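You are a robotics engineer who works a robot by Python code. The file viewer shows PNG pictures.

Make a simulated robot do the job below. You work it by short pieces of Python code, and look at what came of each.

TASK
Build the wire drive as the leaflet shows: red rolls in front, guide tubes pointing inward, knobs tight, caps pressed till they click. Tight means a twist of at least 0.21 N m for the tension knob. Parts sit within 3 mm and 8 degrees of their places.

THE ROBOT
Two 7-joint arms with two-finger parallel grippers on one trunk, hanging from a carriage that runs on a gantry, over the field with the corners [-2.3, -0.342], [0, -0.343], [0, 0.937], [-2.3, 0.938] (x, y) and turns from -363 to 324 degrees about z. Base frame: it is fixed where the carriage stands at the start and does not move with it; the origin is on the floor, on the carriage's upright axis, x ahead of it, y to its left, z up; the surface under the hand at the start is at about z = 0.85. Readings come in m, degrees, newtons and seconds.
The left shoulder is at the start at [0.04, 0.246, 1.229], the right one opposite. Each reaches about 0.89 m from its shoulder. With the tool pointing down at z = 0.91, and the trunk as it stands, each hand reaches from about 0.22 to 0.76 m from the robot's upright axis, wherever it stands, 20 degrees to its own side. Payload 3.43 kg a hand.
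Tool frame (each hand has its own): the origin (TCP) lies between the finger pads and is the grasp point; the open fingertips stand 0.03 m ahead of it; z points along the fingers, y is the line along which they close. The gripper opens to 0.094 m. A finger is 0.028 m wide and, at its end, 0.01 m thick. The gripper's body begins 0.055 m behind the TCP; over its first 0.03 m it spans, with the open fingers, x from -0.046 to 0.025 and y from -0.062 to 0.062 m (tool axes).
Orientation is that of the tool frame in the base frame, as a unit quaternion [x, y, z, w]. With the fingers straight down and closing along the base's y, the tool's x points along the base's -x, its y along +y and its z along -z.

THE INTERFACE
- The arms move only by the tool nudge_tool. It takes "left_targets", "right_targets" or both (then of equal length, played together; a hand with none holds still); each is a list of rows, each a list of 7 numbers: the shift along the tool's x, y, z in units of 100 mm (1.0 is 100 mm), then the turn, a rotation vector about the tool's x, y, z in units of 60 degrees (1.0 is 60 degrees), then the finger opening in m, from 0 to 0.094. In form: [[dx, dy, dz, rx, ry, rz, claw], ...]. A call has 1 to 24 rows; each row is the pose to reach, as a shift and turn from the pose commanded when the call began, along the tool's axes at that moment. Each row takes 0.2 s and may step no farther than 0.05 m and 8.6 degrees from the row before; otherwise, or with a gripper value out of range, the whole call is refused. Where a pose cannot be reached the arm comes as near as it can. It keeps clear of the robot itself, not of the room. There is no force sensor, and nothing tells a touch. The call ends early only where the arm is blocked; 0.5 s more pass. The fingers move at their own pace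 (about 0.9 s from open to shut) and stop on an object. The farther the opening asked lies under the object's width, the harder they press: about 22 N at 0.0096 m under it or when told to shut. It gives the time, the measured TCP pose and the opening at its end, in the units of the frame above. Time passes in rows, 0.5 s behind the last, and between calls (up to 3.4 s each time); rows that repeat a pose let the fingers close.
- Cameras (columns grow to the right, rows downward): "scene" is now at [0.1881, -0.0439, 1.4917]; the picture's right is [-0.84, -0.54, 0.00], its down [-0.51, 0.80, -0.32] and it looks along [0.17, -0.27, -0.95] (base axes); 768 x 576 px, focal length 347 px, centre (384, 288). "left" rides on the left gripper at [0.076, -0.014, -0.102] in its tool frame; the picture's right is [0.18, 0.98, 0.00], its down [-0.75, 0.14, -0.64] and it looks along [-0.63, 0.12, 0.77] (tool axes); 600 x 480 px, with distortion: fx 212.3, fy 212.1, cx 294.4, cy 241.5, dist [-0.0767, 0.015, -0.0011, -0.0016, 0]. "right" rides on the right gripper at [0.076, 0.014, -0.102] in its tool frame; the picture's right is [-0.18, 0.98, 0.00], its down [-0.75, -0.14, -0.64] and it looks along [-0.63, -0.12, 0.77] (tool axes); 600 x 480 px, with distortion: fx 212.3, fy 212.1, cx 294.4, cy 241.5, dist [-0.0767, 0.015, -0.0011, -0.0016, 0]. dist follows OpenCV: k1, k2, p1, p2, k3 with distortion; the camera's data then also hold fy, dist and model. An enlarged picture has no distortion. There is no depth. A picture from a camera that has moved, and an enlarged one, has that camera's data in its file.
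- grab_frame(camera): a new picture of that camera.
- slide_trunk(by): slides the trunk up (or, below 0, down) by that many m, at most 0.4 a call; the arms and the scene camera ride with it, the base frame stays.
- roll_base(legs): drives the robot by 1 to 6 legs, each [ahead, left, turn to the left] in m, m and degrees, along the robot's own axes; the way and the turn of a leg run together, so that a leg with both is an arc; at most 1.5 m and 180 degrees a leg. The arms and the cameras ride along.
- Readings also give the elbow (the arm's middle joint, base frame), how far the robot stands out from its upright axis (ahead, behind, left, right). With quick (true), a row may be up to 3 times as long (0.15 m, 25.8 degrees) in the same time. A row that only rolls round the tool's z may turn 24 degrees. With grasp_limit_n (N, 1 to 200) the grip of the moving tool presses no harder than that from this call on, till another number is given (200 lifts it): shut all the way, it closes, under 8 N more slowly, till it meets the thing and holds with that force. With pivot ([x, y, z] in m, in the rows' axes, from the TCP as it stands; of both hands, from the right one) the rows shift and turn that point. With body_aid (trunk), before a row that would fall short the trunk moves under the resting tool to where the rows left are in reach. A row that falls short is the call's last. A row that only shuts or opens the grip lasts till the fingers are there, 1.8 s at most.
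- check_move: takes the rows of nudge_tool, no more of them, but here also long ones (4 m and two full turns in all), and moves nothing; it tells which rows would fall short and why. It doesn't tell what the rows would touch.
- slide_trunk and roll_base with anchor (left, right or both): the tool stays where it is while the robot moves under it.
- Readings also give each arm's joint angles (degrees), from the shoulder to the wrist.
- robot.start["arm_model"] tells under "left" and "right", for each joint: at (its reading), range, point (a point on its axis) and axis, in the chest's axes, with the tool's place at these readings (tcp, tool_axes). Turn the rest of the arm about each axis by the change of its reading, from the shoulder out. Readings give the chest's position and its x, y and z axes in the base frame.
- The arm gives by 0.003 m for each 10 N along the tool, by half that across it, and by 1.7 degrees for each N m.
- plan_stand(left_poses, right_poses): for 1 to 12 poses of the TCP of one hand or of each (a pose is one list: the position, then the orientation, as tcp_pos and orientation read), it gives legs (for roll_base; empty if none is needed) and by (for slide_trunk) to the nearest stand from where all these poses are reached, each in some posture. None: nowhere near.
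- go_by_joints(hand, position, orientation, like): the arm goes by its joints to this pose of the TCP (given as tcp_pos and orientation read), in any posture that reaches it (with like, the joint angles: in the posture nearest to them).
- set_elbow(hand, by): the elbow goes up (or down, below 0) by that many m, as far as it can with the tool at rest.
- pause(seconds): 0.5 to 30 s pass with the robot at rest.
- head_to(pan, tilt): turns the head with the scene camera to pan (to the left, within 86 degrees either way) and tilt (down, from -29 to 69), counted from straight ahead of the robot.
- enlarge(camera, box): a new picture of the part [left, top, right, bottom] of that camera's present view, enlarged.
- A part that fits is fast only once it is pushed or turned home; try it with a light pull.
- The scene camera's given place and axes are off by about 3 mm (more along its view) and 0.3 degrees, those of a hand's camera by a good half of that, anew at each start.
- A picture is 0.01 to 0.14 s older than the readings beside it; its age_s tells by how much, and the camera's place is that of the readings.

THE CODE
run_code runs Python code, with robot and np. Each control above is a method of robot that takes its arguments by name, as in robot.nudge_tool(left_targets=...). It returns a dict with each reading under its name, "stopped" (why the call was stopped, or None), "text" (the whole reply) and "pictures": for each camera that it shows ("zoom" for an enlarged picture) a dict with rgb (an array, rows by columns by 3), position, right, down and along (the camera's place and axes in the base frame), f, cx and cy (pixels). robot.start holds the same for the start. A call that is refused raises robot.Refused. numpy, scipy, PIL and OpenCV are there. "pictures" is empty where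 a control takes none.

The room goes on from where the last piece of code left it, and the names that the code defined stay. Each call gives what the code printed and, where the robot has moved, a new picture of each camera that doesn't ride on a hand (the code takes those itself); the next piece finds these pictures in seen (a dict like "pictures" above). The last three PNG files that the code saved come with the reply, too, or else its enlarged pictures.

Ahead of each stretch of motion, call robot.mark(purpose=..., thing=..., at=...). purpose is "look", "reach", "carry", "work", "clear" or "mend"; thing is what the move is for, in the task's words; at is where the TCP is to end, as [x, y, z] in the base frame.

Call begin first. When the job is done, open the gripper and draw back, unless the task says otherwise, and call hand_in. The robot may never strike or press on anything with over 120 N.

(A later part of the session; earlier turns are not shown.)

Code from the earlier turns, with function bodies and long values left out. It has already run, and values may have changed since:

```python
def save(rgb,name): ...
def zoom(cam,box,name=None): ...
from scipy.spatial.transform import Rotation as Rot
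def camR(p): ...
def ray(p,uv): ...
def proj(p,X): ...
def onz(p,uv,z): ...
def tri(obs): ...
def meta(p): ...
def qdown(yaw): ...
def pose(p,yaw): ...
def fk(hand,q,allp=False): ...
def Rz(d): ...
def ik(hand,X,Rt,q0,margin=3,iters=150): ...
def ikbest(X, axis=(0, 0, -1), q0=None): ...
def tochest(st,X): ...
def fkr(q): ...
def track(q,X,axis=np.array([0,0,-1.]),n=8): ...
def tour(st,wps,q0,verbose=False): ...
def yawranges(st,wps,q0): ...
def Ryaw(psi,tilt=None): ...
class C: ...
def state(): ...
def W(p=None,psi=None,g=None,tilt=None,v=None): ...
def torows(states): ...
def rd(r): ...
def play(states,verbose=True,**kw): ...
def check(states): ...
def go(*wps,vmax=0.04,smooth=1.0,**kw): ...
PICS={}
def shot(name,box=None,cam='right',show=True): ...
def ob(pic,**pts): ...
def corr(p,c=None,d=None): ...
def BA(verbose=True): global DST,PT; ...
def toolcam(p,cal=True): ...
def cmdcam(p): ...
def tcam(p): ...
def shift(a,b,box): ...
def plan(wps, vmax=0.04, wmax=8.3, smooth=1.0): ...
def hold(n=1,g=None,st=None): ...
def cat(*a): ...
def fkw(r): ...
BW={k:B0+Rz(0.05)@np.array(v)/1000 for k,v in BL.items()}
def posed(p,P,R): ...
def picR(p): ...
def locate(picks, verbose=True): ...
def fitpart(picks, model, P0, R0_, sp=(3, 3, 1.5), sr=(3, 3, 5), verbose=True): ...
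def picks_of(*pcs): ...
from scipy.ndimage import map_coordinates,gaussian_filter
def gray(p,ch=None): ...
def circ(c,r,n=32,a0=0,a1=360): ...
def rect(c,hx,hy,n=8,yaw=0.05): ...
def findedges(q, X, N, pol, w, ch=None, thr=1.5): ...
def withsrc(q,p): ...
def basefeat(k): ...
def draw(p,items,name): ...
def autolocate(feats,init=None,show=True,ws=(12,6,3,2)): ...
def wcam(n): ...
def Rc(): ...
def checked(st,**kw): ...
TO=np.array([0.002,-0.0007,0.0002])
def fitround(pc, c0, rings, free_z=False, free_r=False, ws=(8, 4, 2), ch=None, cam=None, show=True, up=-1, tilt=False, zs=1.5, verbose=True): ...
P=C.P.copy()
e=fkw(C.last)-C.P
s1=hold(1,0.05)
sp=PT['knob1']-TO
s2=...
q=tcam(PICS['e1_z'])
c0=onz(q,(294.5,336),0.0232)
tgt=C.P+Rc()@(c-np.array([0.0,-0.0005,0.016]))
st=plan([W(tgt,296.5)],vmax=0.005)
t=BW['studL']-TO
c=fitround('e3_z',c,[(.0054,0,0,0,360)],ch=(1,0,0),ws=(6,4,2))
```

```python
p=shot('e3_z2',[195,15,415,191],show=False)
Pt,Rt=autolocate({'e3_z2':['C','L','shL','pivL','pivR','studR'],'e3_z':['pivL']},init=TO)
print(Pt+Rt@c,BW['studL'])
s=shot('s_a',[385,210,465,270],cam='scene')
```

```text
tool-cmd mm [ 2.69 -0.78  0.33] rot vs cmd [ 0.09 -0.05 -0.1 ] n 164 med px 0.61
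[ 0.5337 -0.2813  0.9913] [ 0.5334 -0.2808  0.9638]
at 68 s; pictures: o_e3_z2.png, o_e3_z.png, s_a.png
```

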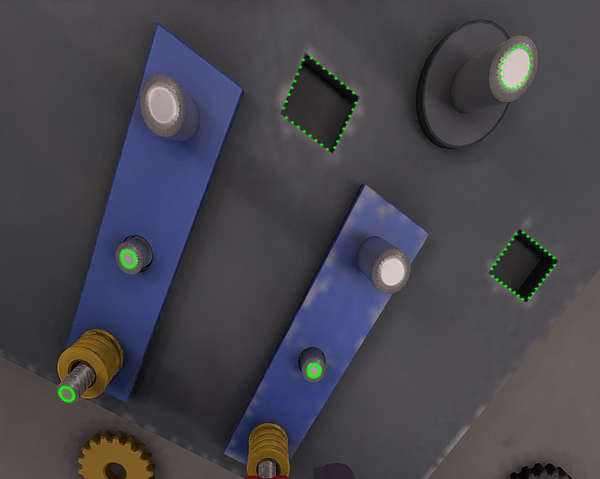

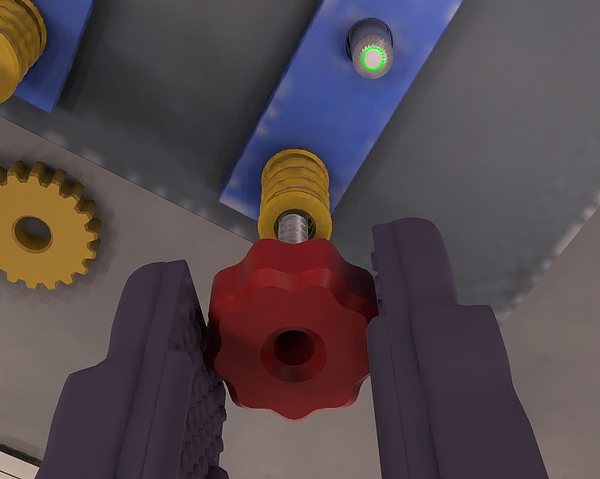

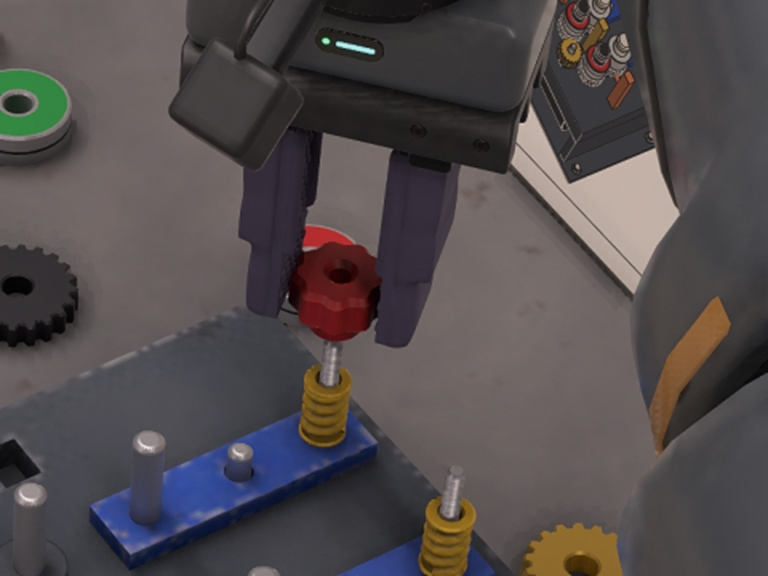

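```python
def knobcheck(n,feats,box=[195,15,415,191],c0=None):
    shot(n+'_z',[225,135,365,247],show=False);shot(n+'_z2',box,show=False)
    Pt,Rt=autolocate({n+'_z2':feats},init=TO+[0,0,max(0,(fkw(C.last)-C.P)[2]-0.001)],show=False)
    cc=fitround(n+'_z',c if c0 is None else c0,[(.0054,0,0,0,360)],ch=(1,0,0),ws=(8,4,2),show=False)
    save(PICS[n+'_z']['rgb'],n+'_z.png')
    print('fk-cmd',np.round((fkw(C.last)-C.P)*1000,1),'knob top',Pt+Rt@cc);return Pt,Rt,cc
P=C.P.copy()
go(W(P+[-0.0001,0.0004,-0.004],v=0.004),W(P+[-0.0001,0.0004,-0.015]),vmax=0.004)
knobcheck('e4',['C','L','pivL','pivR','studR'],box=[185,10,425,202])
s=shot('s_a',[385,210,465,270],cam='scene')
```

```text
t 69.5 rows 5 cmd [ 0.5313 -0.2797  0.992 ] 310.0 err mm [ 1.6 -0.4 -0.6] deg [-0.05 -0.1  -0.21] gap 0.0291 q [ -48.  109.  -56.   68.   18.   34. -144.] trunk 1.4084
tool-cmd mm [ 3.04 -0.79 -0.22] rot vs cmd [-0.01 -0.01 -0.14] n 124 med px 0.47
centre [-0.08 -0.62 16.  ] tilt [ 0. -0.] r [np.float64(5.4)] med px 0.26 n 45
fk-cmd [ 1.5  0.8 -0.1] knob top [ 0.5339 -0.2809  0.9758]
at 70 s; pictures: scene, e4_z.png, s_a.png
```

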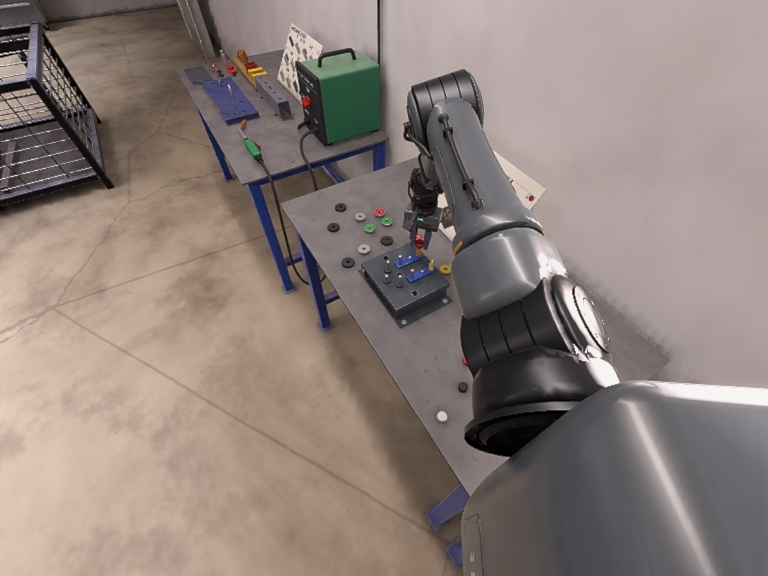

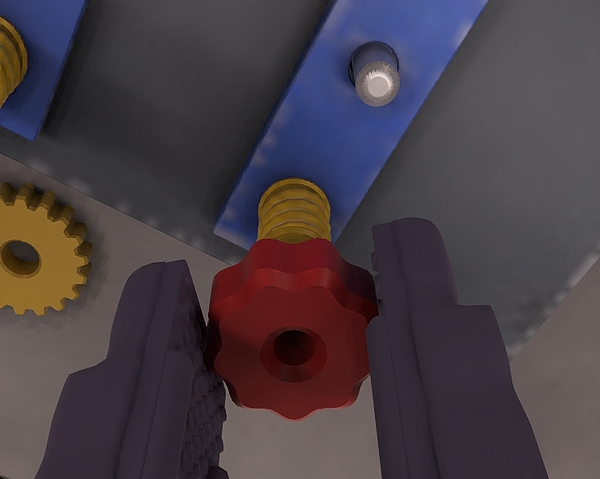

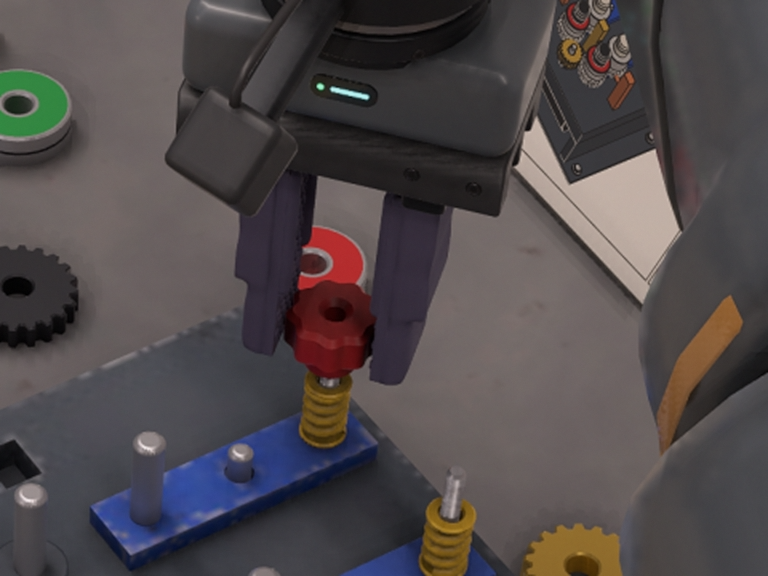

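```python
go(W(C.P+[-0.0004,0,-0.0105]),vmax=0.004)
knobcheck('e5',['C','L','pivL','pivR','studR'],box=[175,0,435,208])
s=shot('s_a',[385,210,465,270],cam='scene')
```

```text
t 70.4 rows 4 cmd [ 0.5309 -0.2797  0.9815] 310.0 err mm [ 1.  -0.7  6.4] deg [-0.21  0.1  -0.05] gap 0.0291 q [ -48.  108.  -55.   67.   17.   34. -145.] trunk 1.4086
tool-cmd mm [ 3.39 -1.25  5.37] rot vs cmd [-0.2   0.05 -0.06] n 124 med px 0.47
centre [-0.09 -0.65 16.  ] tilt [-0. -0.] r [np.float64(5.4)] med px 0.17 n 47
fk-cmd [ 1.6 -0.2  5.7] knob top [ 0.5338 -0.2815  0.9709]
at 70 s; pictures: scene, e5_z.png, s_a.png
```

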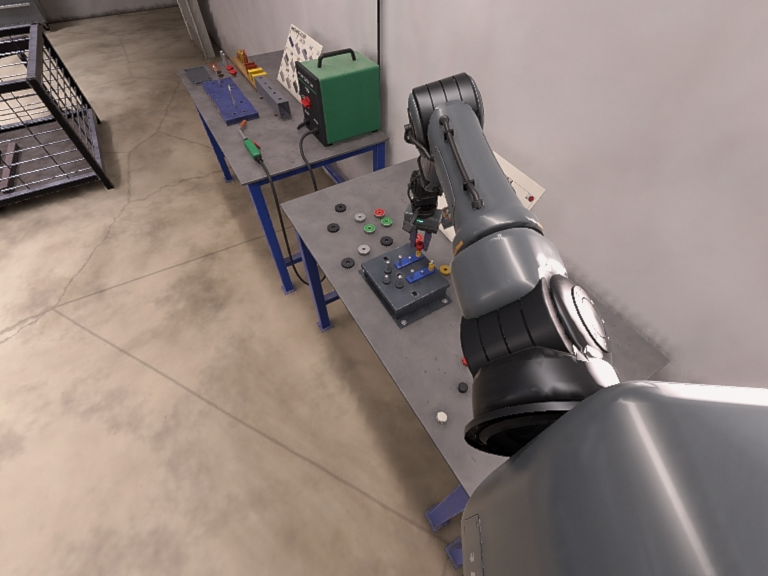

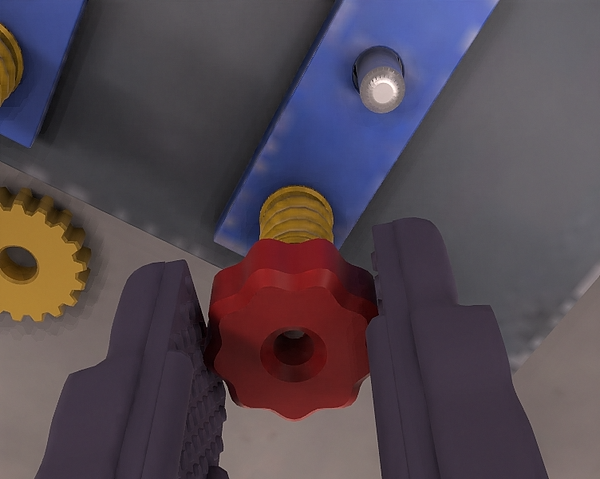

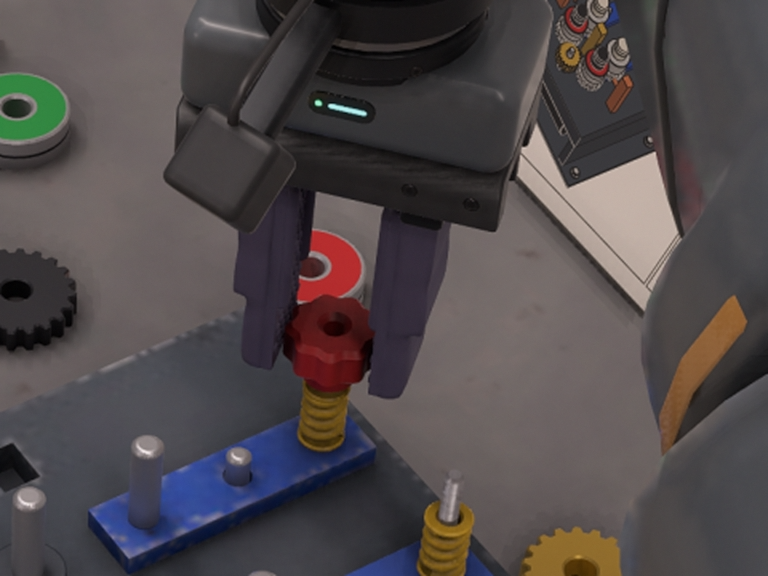

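```python
def roll(dpsi,step=20):
    n=int(np.ceil(abs(dpsi)/step));st=hold(n);st[:,3]=C.psi+np.linspace(0,dpsi,n+1)[1:];return st
robot.mark(purpose='work',thing='tension knob',at=[0.5314,-0.2801,0.981])
s1=plan([W(C.P+[0.0005,-0.0002,0.001],302)]);play(cat(s1,roll(-160)[1:]*[0,0,0,1,0,0,0,1]+np.r_[s1[-1][:3],0,0,0,0,0]))
p=shot('e6_full');p=shot('e6_z',[225,135,365,247]);print(fkw(C.last)-C.P)
s=shot('s_a',[385,210,465,270],cam='scene')
```

```text
Traceback (most recent call last):
  File "code54", line 4, in <module>
    s1=plan([W(C.P+[0.0005,-0.0002,0.001],302)]);play(cat(s1,roll(-160)[1:]*[0,0,0,1,0,0,0,1]+np.r_[s1[-1][:3],0,0,0,0,0]))
                                                 ~~~~^^^^^^^^^^^^^^^^^^^^^^^^^^^^^^^^^^^^^^^^^^^^^^^^^^^^^^^^^^^^^^^^^^^^^^
  File "code17", line 43, in play
    r=robot.nudge_tool(right_targets=torows(ch),**kw)
Refused: row 3 steps farther than a row can; nothing moved
at 70 s; pictures: scene
```

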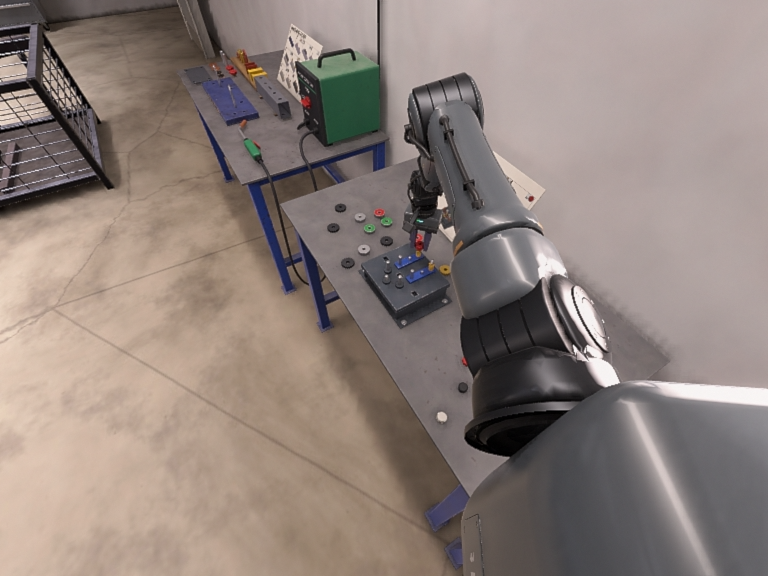

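```python
def roll(dpsi,step=20,st=None):
    n=int(np.ceil(abs(dpsi)/step));s=hold(n,st=st);s[:,3]=s[0,3]+np.linspace(0,dpsi,n+1)[1:];return s
s1=plan([W(C.P+[0.0005,-0.0002,0.001],302)]);play(cat(s1,roll(-152,st=s1)))
p=shot('e6_full');p=shot('e6_z',[225,135,365,247]);print(fkw(C.last)-C.P)
s=shot('s_a',[385,210,465,270],cam='scene')
```

```text
t 72.8 rows 10 cmd [ 0.5314 -0.2799  0.9825] 150.0 err mm [ 1.2 -0.   4.1] deg [-0.05  0.25  0.34] gap 0.0291 q [ -5. 102. -72.  67. -16.  34. -11.] trunk 1.4083
[ 0.0013 -0.0006  0.0038]
at 73 s; pictures: scene, e6_full.png, e6_z.png, s_a.png
```

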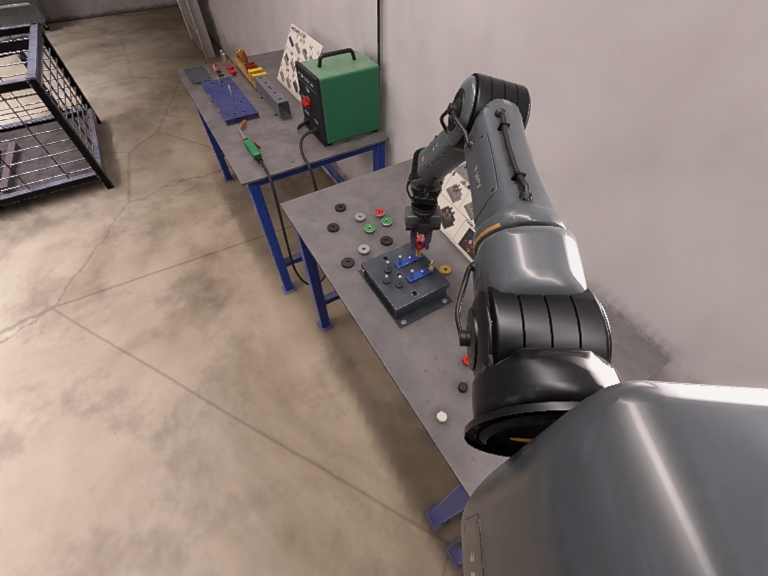

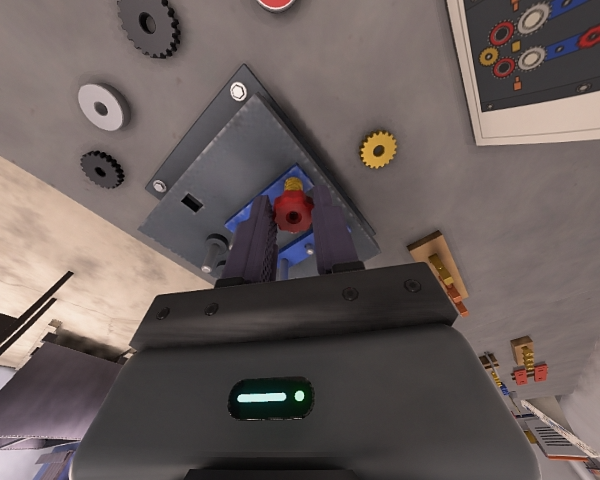

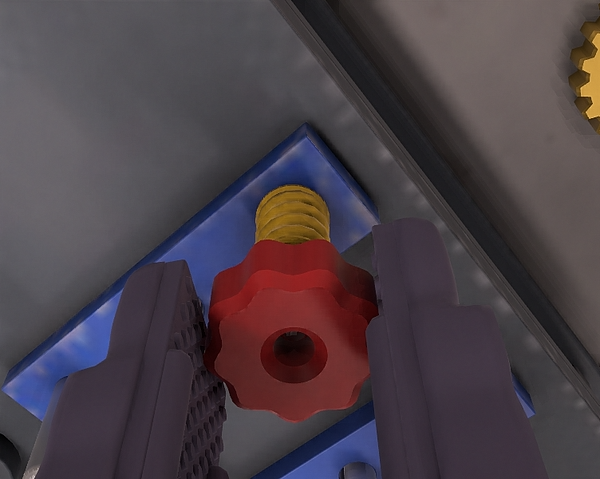

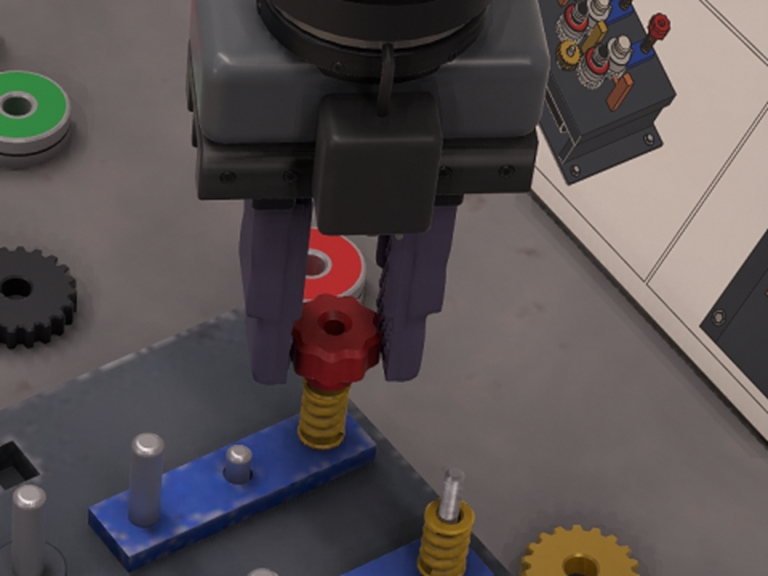

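```python
p=shot('leaf_top',[455,0,600,116])
checked(roll(-170))
p=shot('e7_z',[225,135,365,247]);print(fkw(C.last)-C.P)
s=shot('s_a',[385,210,465,270],cam='scene')
```

```text
t 75.0 rows 9 cmd [ 0.5314 -0.2799  0.9825] -20.0 err mm [0.8 0.1 3.6] deg [ 0.09 -0.13  0.08] gap 0.0291 q [ 31. 100. -93.  65. -33.  30. 146.] trunk 1.4083
[ 0.001  -0.0002  0.0036]
at 75 s; pictures: scene, leaf_top.png, e7_z.png, s_a.png
```

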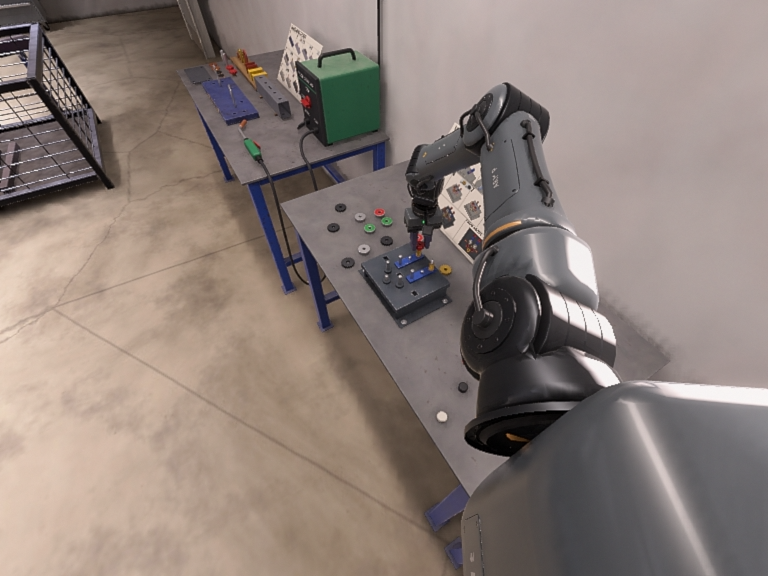

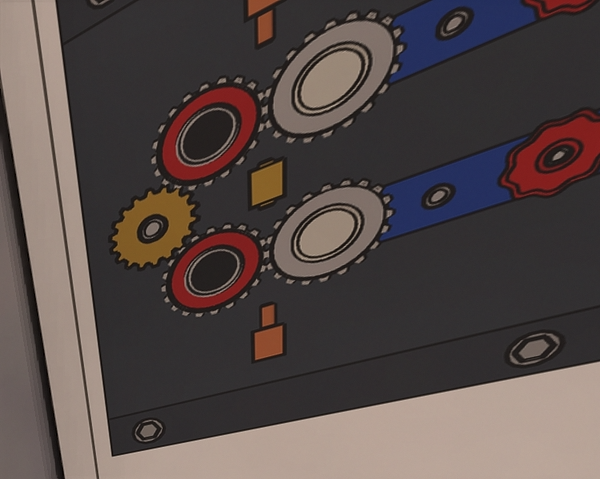

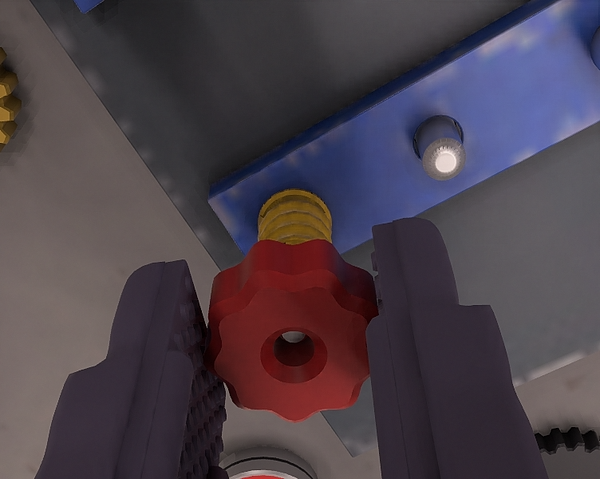

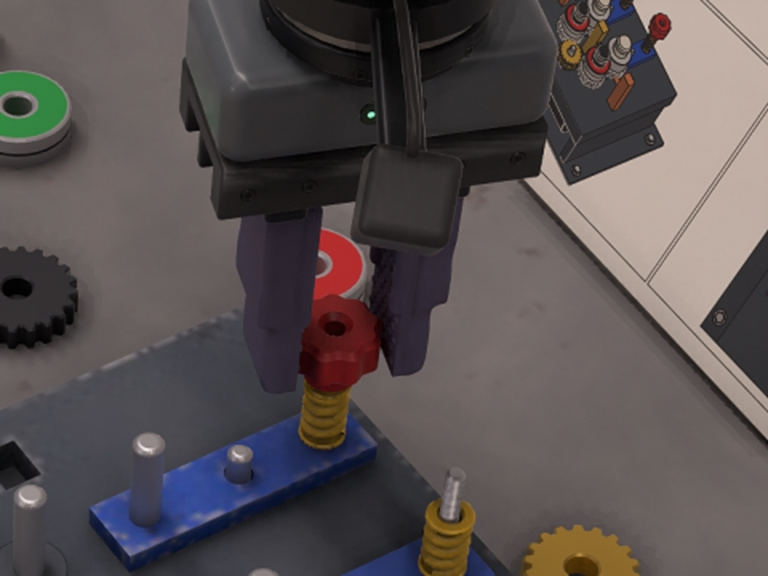

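```python
p=shot('e7_z2',[250,20,520,236],show=False);p=shot('e7_z3',[262,192,326,243])
Pt,Rt=autolocate({'e7_z2':['C','pivL','pivR','shL']},init=np.array([.002,0,.0035]))
cc=fitround('e7_z',c,[(.0054,0,0,0,360)],ch=(1,0,0),ws=(8,4,2),show=False);print(Pt+Rt@cc)
s=shot('s_k',[408,232,432,262],cam='scene')
q=corr(s)
for z in (0.9211,0.9436,0.9484,0.9699): print(z,proj(q,[0.5334,-0.2808,z]),proj(q,np.array([0.5334,-0.2808,z])+0.0075*np.array([-.76,.65,0])))
```

```text
tool-cmd mm [ 2.77 -0.83  3.62] rot vs cmd [ 0.08 -0.06  0.88] n 92 med px 0.51
centre [-0.29 -0.64 16.  ] tilt [ 0. -0.] r [np.float64(5.4)] med px 0.27 n 48
[ 0.5342 -0.2814  0.9701]
0.9211 [359.7847 425.01  ] [355.633  453.3801]
0.9436 [369.6159 342.188 ] [365.4366 370.6778]
0.9484 [371.7567 324.1531] [367.5716 352.6674]
0.9699 [381.5403 241.7328] [377.3295 270.3514]
at 75 s; pictures: e7_z3.png, o_e7_z2.png, s_k.png
```

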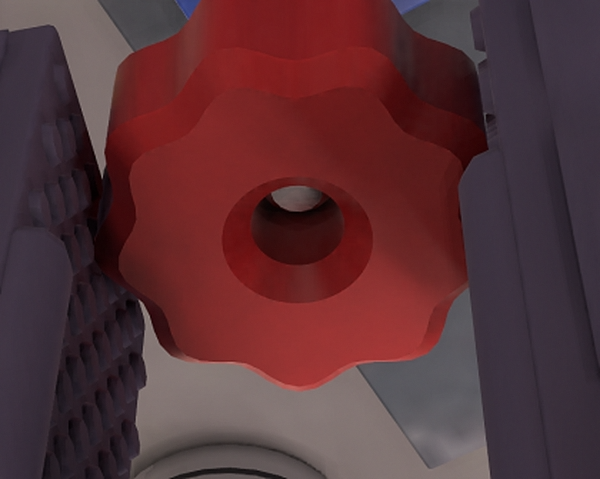

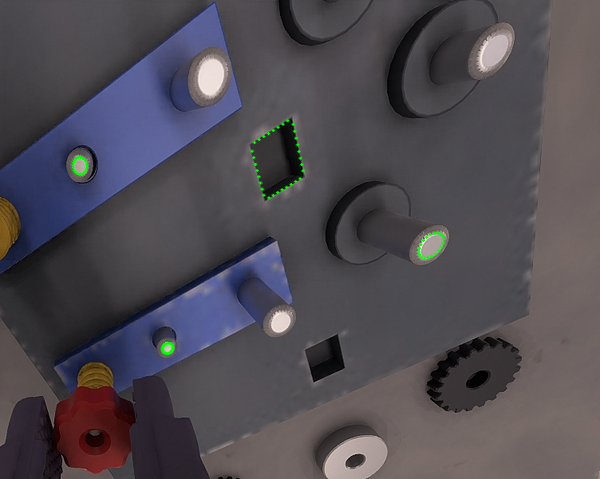

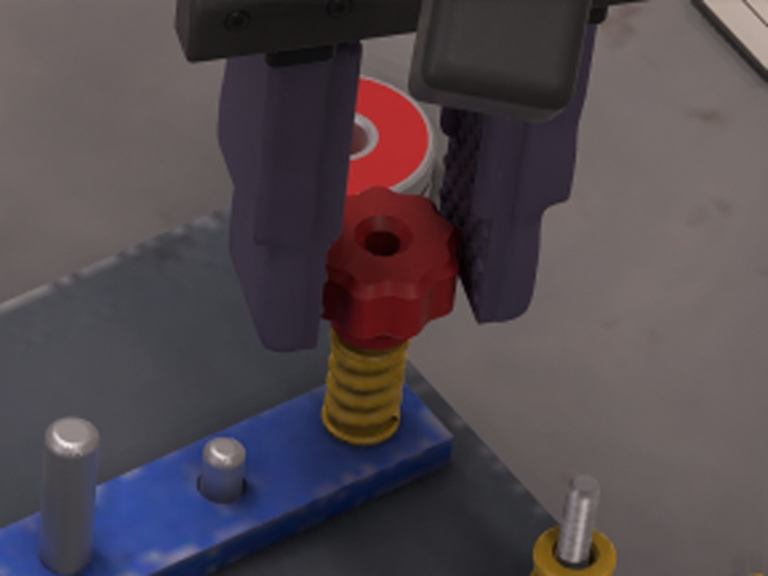

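```python
def lobephase(pc,cc):
    p=PICS[pc];q=tcam(p);im=p['rgb'].astype(float);red=gaussian_filter((im[...,0]-im[...,1])/(im[...,0]+im[...,1]+10),0.7)
    th=np.radians(np.arange(125,236,1.));rs=np.arange(0.011,0.0175,0.00005);out=[]
    for t in th:
        u=proj(q,cc+np.c_[rs*np.cos(t),rs*np.sin(t),0*rs+0.0013]);v=map_coordinates(red,[u[:,1],u[:,0]],order=1)
        out.append(rs[np.argmin(np.diff(v))])
    A=np.c_[np.cos(9*th),np.sin(9*th),np.ones_like(th),np.cos(th),np.sin(th)];k=np.linalg.lstsq(A,np.array(out)*1000,rcond=None)[0]
    return round(float(np.degrees(np.arctan2(k[1],k[0]))/9),1),round(float(np.hypot(k[0],k[1])),2)
for n in ('e2_z','e3_z','e5_z','e6_z','e7_z'): print(n,lobephase(n,c))
s1=hold(1,0.044);s2=plan([W(C.P+[0,0,0.003],g=0.044)]);s3=roll(320,23,st=s2)
checked(cat(s1,s2,s3,hold(1,st=s3),hold(1,0.0,s3)))
p=shot('e8_z',[225,135,365,247]);print(fkw(C.last)-C.P,lobephase('e8_z',c))
checked(roll(-160))
p=shot('e9_z',[225,135,365,247]);print(fkw(C.last)-C.P,lobephase('e9_z',c))
s=shot('s_k',[408,232,432,262],cam='scene')
```

```text
e2_z (-10.3, 0.87)
e3_z (-10.3, 0.86)
e5_z (-9.9, 0.84)
e6_z (-9.7, 0.91)
e7_z (-10.4, 0.9)
CHECK: right hand would fall short: row 11, 12, 13, 14, 15, 16, 17, 18, 19 (row 11: joint 5, 7 at its end (1 is at the shoulder); short by 0.001 m and 101.0 degrees; another posture of the arm reaches the last pose; with body_aid the robot looks for a place from which the rows are in reach)
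Traceback (most recent call last):
  File "code58", line 11, in <module>
    checked(cat(s1,s2,s3,hold(1,st=s3),hold(1,0.0,s3)))
    ~~~~~~~^^^^^^^^^^^^^^^^^^^^^^^^^^^^^^^^^^^^^^^^^^^^
  File "code38", line 4, in checked
    if not t.startswith('every'): print('CHECK:',t);raise RuntimeError('check')
                                                    ^^^^^^^^^^^^^^^^^^^^^^^^^^^
RuntimeError: check
at 75 s; pictures: scene
```

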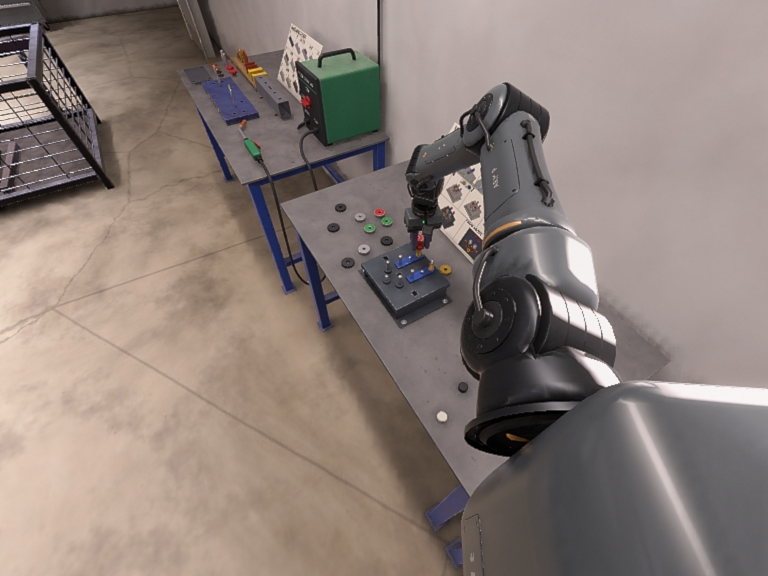

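```python
def torows(states):
    Rc_=Ryaw(C.psi,C.tilt);rows=[];prev=np.zeros(3)
    for s in states:
        d=Rc_.T@(s[:3]-C.P)*10
        rv=Rot.from_matrix(Rc_.T@Ryaw(s[3],s[4:7])).as_rotvec();a=np.linalg.norm(rv)
        if a>1e-6:
            alt=rv*(a-2*np.pi)/a
            if np.linalg.norm(alt-prev)<np.linalg.norm(rv-prev): rv=alt
        prev=rv
        rows.append(np.r_[d,np.degrees(rv)/60,np.clip(s[7],0,0.094)].tolist())
    return rows
checked(cat(s1,s2,s3,hold(1,st=s3),hold(1,0.0,s3)))
p=shot('e8_z',[225,135,365,247]);print(fkw(C.last)-C.P,lobephase('e8_z',c))
checked(roll(-160))
p=shot('e9_z',[225,135,365,247]);print(fkw(C.last)-C.P,lobephase('e9_z',c))
s=shot('s_k',[408,232,432,262],cam='scene')
```

```text
t 80.4 rows 19 cmd [ 0.5314 -0.2799  0.9855] 300.0 err mm [0.3 0.2 0.2] deg [-0.14  0.21  0.16] gap 0.0288 q [ -47.  108.  -55.   67.   15.   34. -136.] trunk 1.4083
[ 0.0004  0.0009 -0.0001] (-9.6, 0.82)
t 82.5 rows 8 cmd [ 0.5314 -0.2799  0.9855] 140.0 err mm [ 1.8 -2.2 -0.3] deg [ 0.03 -0.25 -0.24] gap 0.0288 q [ -2. 102. -73.  67. -17.  34.  -1.] trunk 1.4083
[ 0.0014 -0.0014 -0.001 ] (-9.8, 0.81)
at 82 s; pictures: scene, e8_z.png, e9_z.png, s_k.png
```

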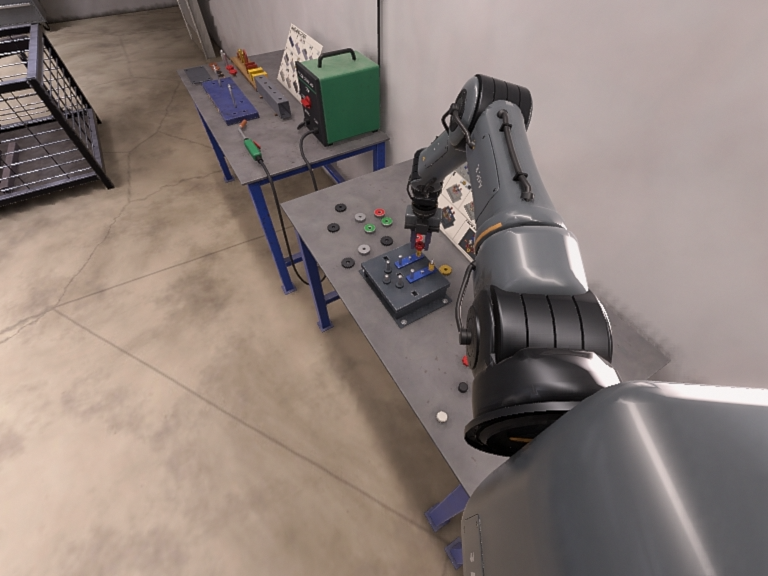

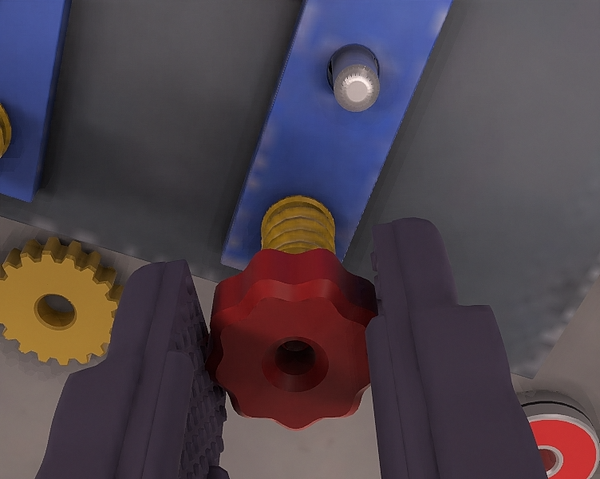

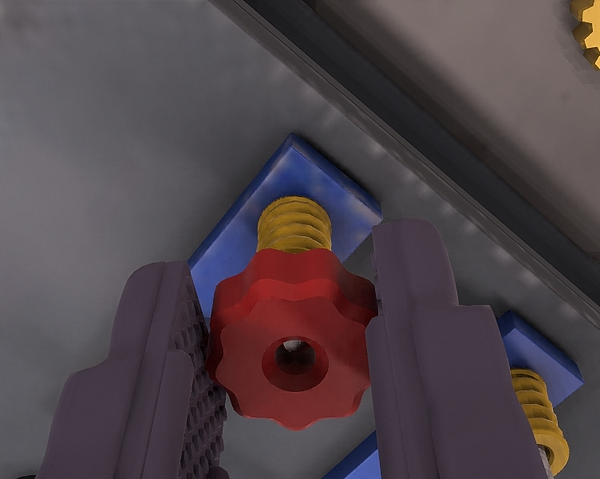

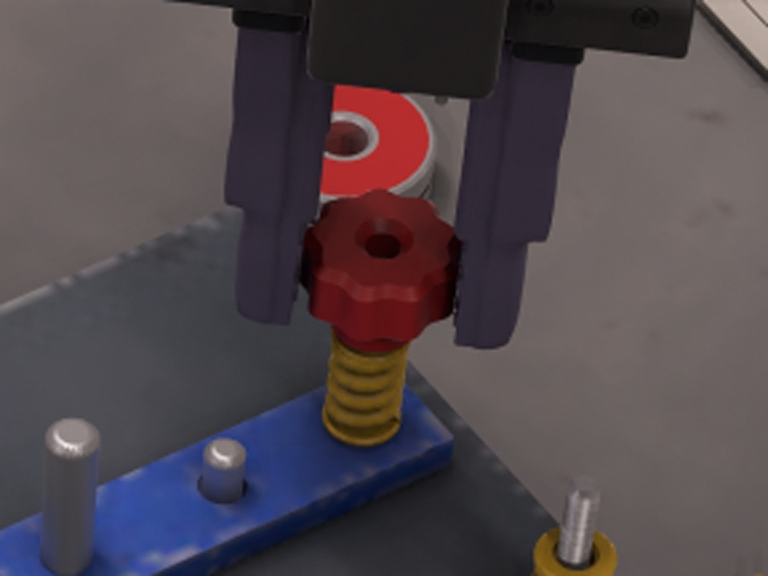

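```python
def yawerr(p):
    s=p['cmd'];return round(float(np.degrees(Rot.from_matrix(picR(p)@Ryaw(s[3],s[4:7]).T).as_rotvec())[2]),2)
s1=plan([W(C.P+[0,0,-0.001],C.psi-8)],smooth=0.01)
checked(cat(s1,roll(-152,st=s1)))
p=shot('e10_z',[225,135,365,247]);print(fkw(C.last)-C.P,lobephase('e10_z',c+[-.0015,0,0]),yawerr(p))
s=shot('s_k',[408,232,432,262],cam='scene')
```

```text
t 84.8 rows 9 cmd [ 0.5314 -0.2799  0.9845] -20.0 err mm [-1.5  0.5  0.5] deg [-0.05  0.36 -0.39] gap 0.0288 q [ 31. 100. -93.  65. -33.  30. 146.] trunk 1.4083
[-0.0001  0.0005 -0.0002] (-9.8, 0.88) -0.35
at 85 s; pictures: scene, e10_z.png, s_k.png
```

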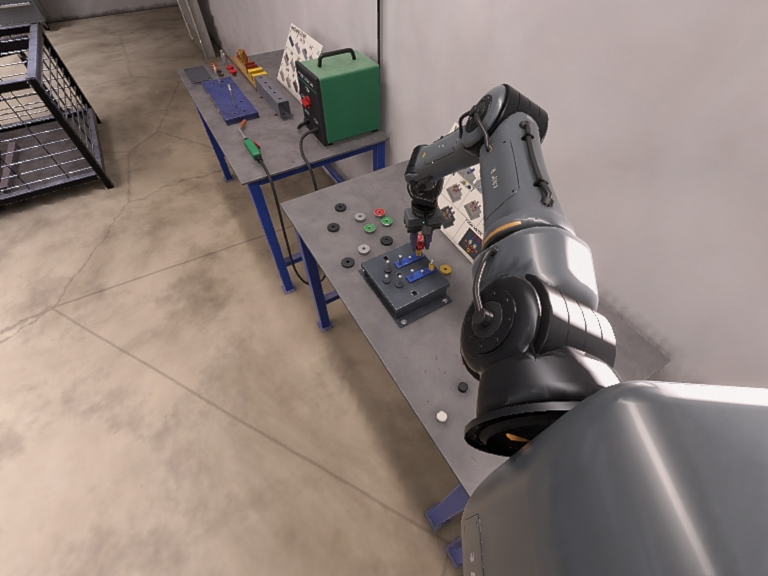

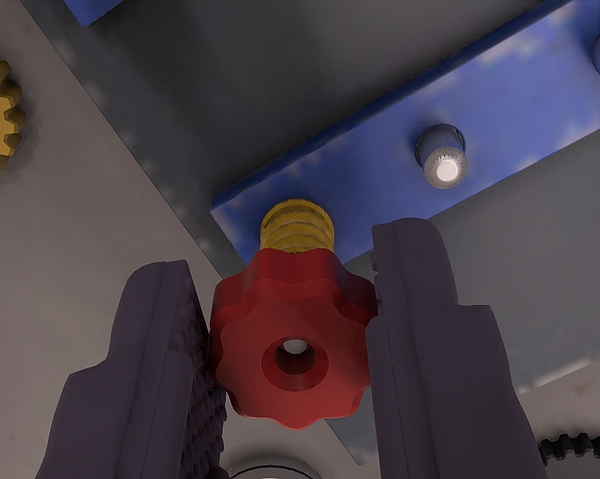

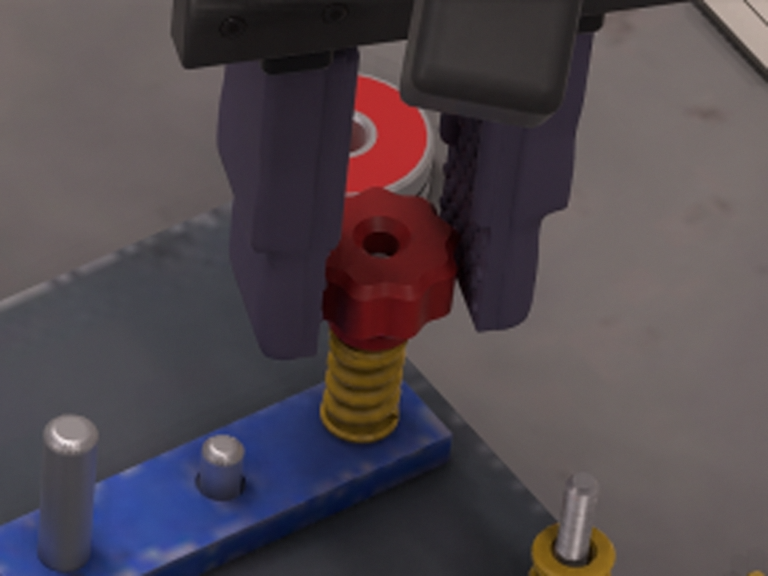

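```python
def knobstate(n):
    p=shot(n,[225,135,365,247],show=False)
    cc=fitround(n,[-0.0008,-0.0005,0.016],[(.0054,0,0,0,360)],ch=(1,0,0),ws=(10,4,2),show=False,verbose=False)
    ph=lobephase(n,cc);ye=yawerr(p);e=fkw(C.last)-C.P
    print(n,'centre',np.round(cc*1000,1),'phase',ph,'yawerr',ye,'gap',C.last['right_finger_gap'],'fk-cmd',np.round(e*1000,1));return ph[0],ye,e
def regrip(back=320):
    s1=hold(1,0.044);s3=roll(back,23,st=s1)
    play(cat(s1,s3,hold(1,st=s3),hold(1,0.0,s3)),verbose=False)
def halfstroke(d=160,dz=-0.00045):
    s1=plan([W(C.P+[0,0,dz],C.psi-8)],smooth=0.01)
    play(cat(s1,roll(-(d-8),st=s1)),verbose=False)
total=650;k=11;done=False
for stroke in range(2):
    regrip();ph0,_,_=knobstate('e%d_z'%k);k+=1
    for h in range(2):
        halfstroke();total+=160;ph,ye,e=knobstate('e%d_z'%k);k+=1
        if abs(ph-ph0)>2.5 or ye>0.5 or abs(e[2])>0.002: done=True;break
    if done: break
print(total,done,C.psi,C.P)
save(PICS['e%d_z'%(k-1)]['rgb'],'e_last.png');s=shot('s_k',[408,232,432,262],cam='scene')
```

```text
e11_z centre [-1.7 -0.7 16. ] phase (-10.0, 0.87) yawerr 0.05 gap 0.0286 fk-cmd [0.6 0.7 0.8]
e12_z centre [-1.7 -0.7 16. ] phase (-9.7, 0.86) yawerr -0.21 gap 0.0286 fk-cmd [ 1.5 -0.9  0.1]
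e13_z centre [-1.7 -0.8 16. ] phase (-9.6, 0.9) yawerr -0.26 gap 0.0287 fk-cmd [-0.1 -0.5  0.1]
e14_z centre [-1.4 -0.7 16. ] phase (-8.5, 0.9) yawerr -0.19 gap 0.0278 fk-cmd [-0.6 -0.2  0.2]
e15_z centre [-1.  -0.7 16. ] phase (-6.1, 0.87) yawerr -0.38 gap 0.0273 fk-cmd [ 1.2 -1.4  0.7]
e16_z centre [-0.8 -0.7 16. ] phase (-6.3, 0.87) yawerr -0.27 gap 0.0273 fk-cmd [ 0.1 -1.2  0.7]
1290 False -20.0 [ 0.5314 -0.2799  0.9827]
at 104 s; pictures: scene, e_last.png, s_k.png
```

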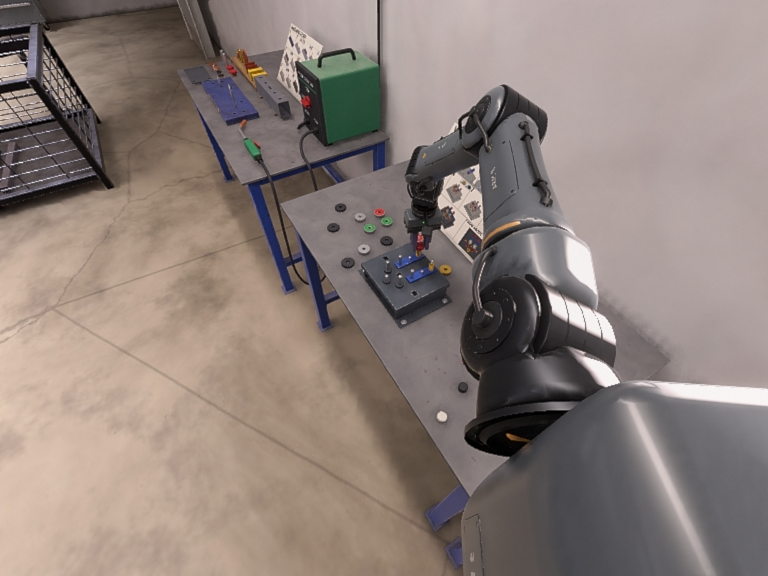

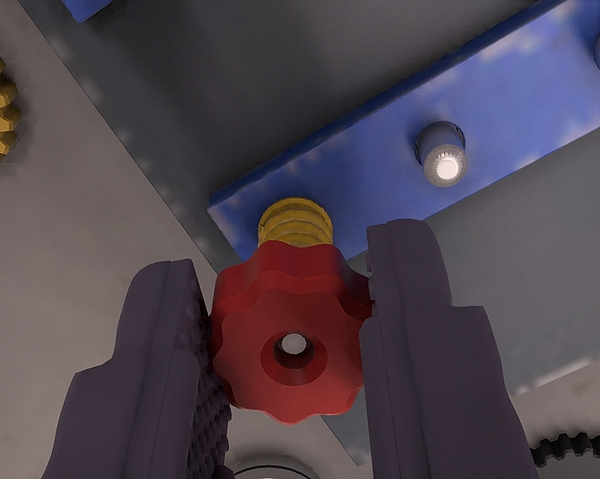

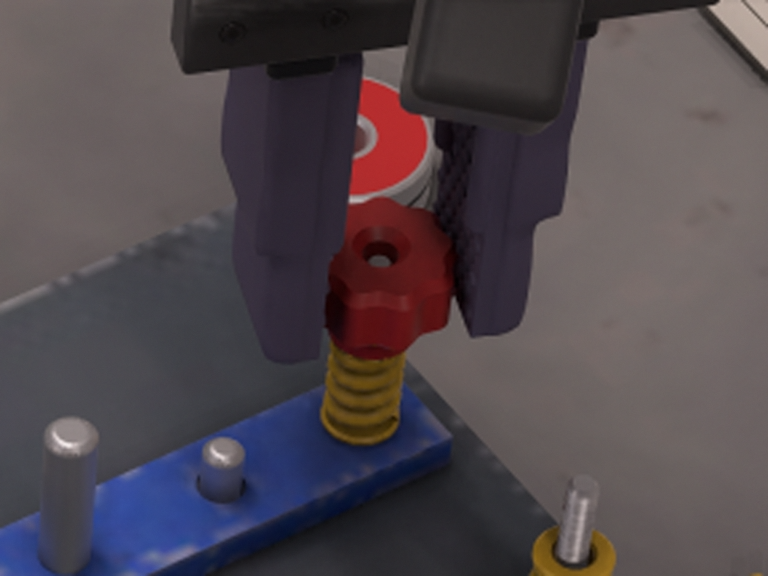

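```python
done=False
for stroke in range(2):
    regrip();ph0,_,_=knobstate('e%d_z'%k);k+=1
    for h in range(2):
        halfstroke();total+=160;ph,ye,e=knobstate('e%d_z'%k);k+=1
        if abs(ph-ph0)>4 or ye>0.15 or abs(e[2])>0.002: done=True;break
    if done: break
print(total,done,C.psi,C.P)
save(PICS['e%d_z'%(k-1)]['rgb'],'e_last.png');s=shot('s_k',[408,232,432,262],cam='scene')
```

```text
e17_z centre [-2.1 -0.6 16. ] phase (-5.8, 0.86) yawerr 0.09 gap 0.0273 fk-cmd [-0.6  0.5  0.7]
e18_z centre [-1.9 -0.7 16. ] phase (-6.9, 0.87) yawerr 0.17 gap 0.0272 fk-cmd [ 2.1 -1.6  1.2]
1450 True 140.0 [ 0.5314 -0.2799  0.9823]
at 111 s; pictures: scene, e_last.png, s_k.png
```

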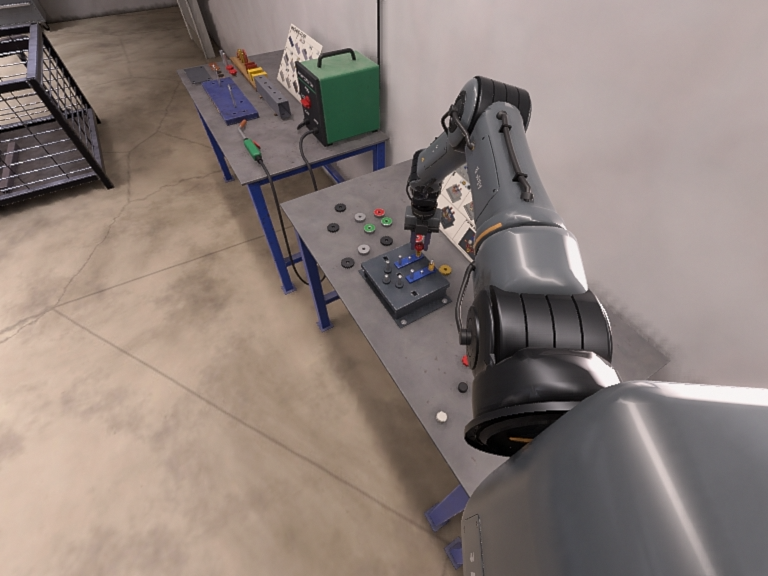

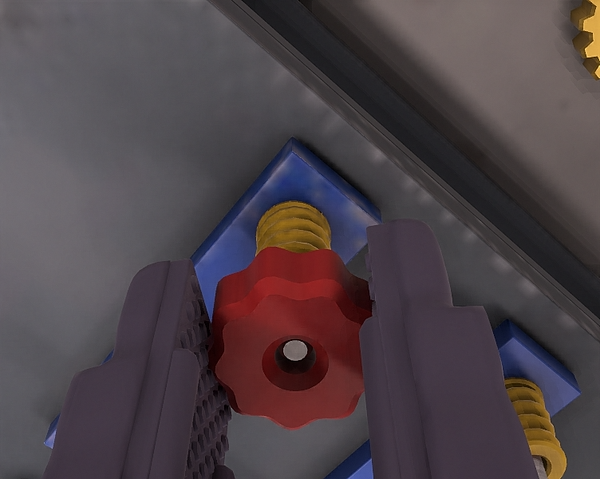

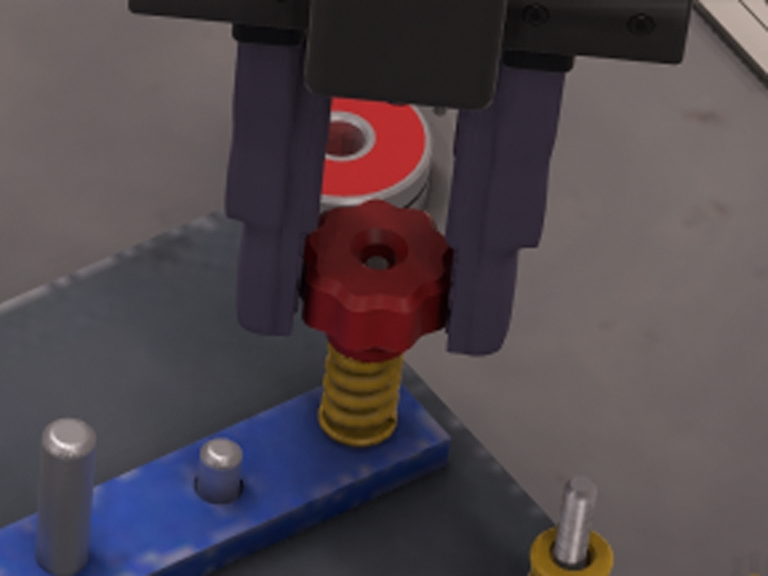

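```python
play(roll(-15,5));total+=15
knobstate('e%d_z'%k);k+=1
save(PICS['e%d_z'%(k-1)]['rgb'],'e_last.png');s=shot('s_k',[408,232,432,262],cam='scene')
```

```text
t 111.9 rows 3 cmd [ 0.5314 -0.2799  0.9823] 125.0 err mm [ 1.8 -2.4  1.9] deg [-0.21 -0.15  0.23] gap 0.0272 q [  1. 101. -75.  66. -19.  33.  12.] trunk 1.4086
e19_z centre [-1.6 -0.7 16. ] phase (-9.2, 0.87) yawerr 0.07 gap 0.0272 fk-cmd [ 0.7 -1.7  0.2]
at 112 s; pictures: scene, e_last.png, s_k.png
```

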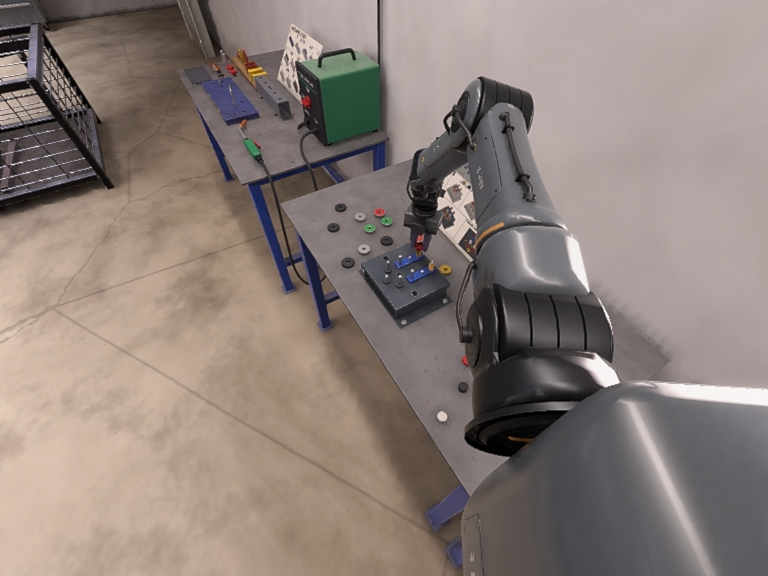

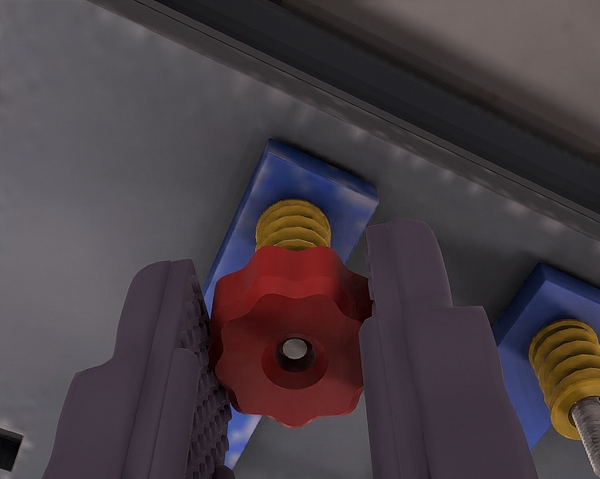

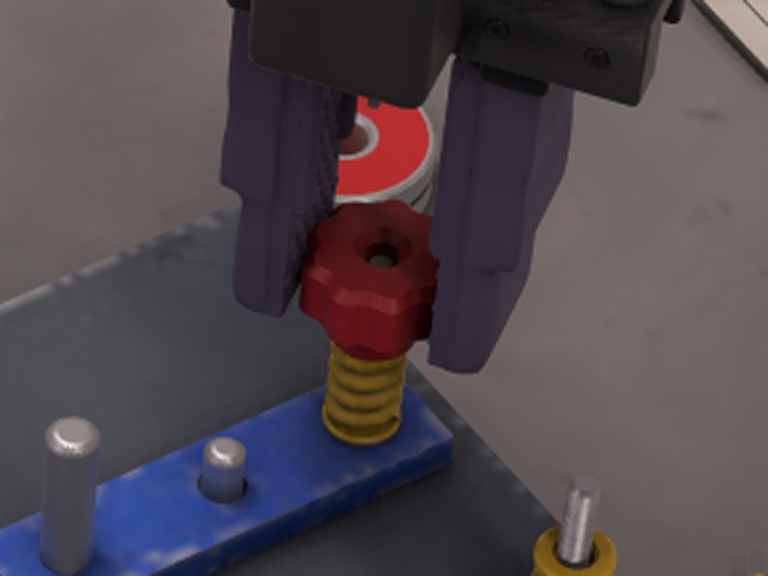

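```python
play(roll(-20,5));total+=20
knobstate('e%d_z'%k);k+=1
save(PICS['e%d_z'%(k-1)]['rgb'],'e_last.png');s=shot('s_k',[408,232,432,262],cam='scene')
```

```text
t 113.0 rows 4 cmd [ 0.5314 -0.2799  0.9823] 105.0 err mm [0.7 0.1 1. ] deg [-0.09  0.07  0.53] gap 0.0283 q [  6. 101. -77.  66. -22.  33.  30.] trunk 1.4086
e20_z centre [ 0.8 -0.8 16. ] phase (-18.7, 0.86) yawerr 0.36 gap 0.0283 fk-cmd [0.2 0.3 0.8]
at 113 s; pictures: scene, e_last.png, s_k.png
```

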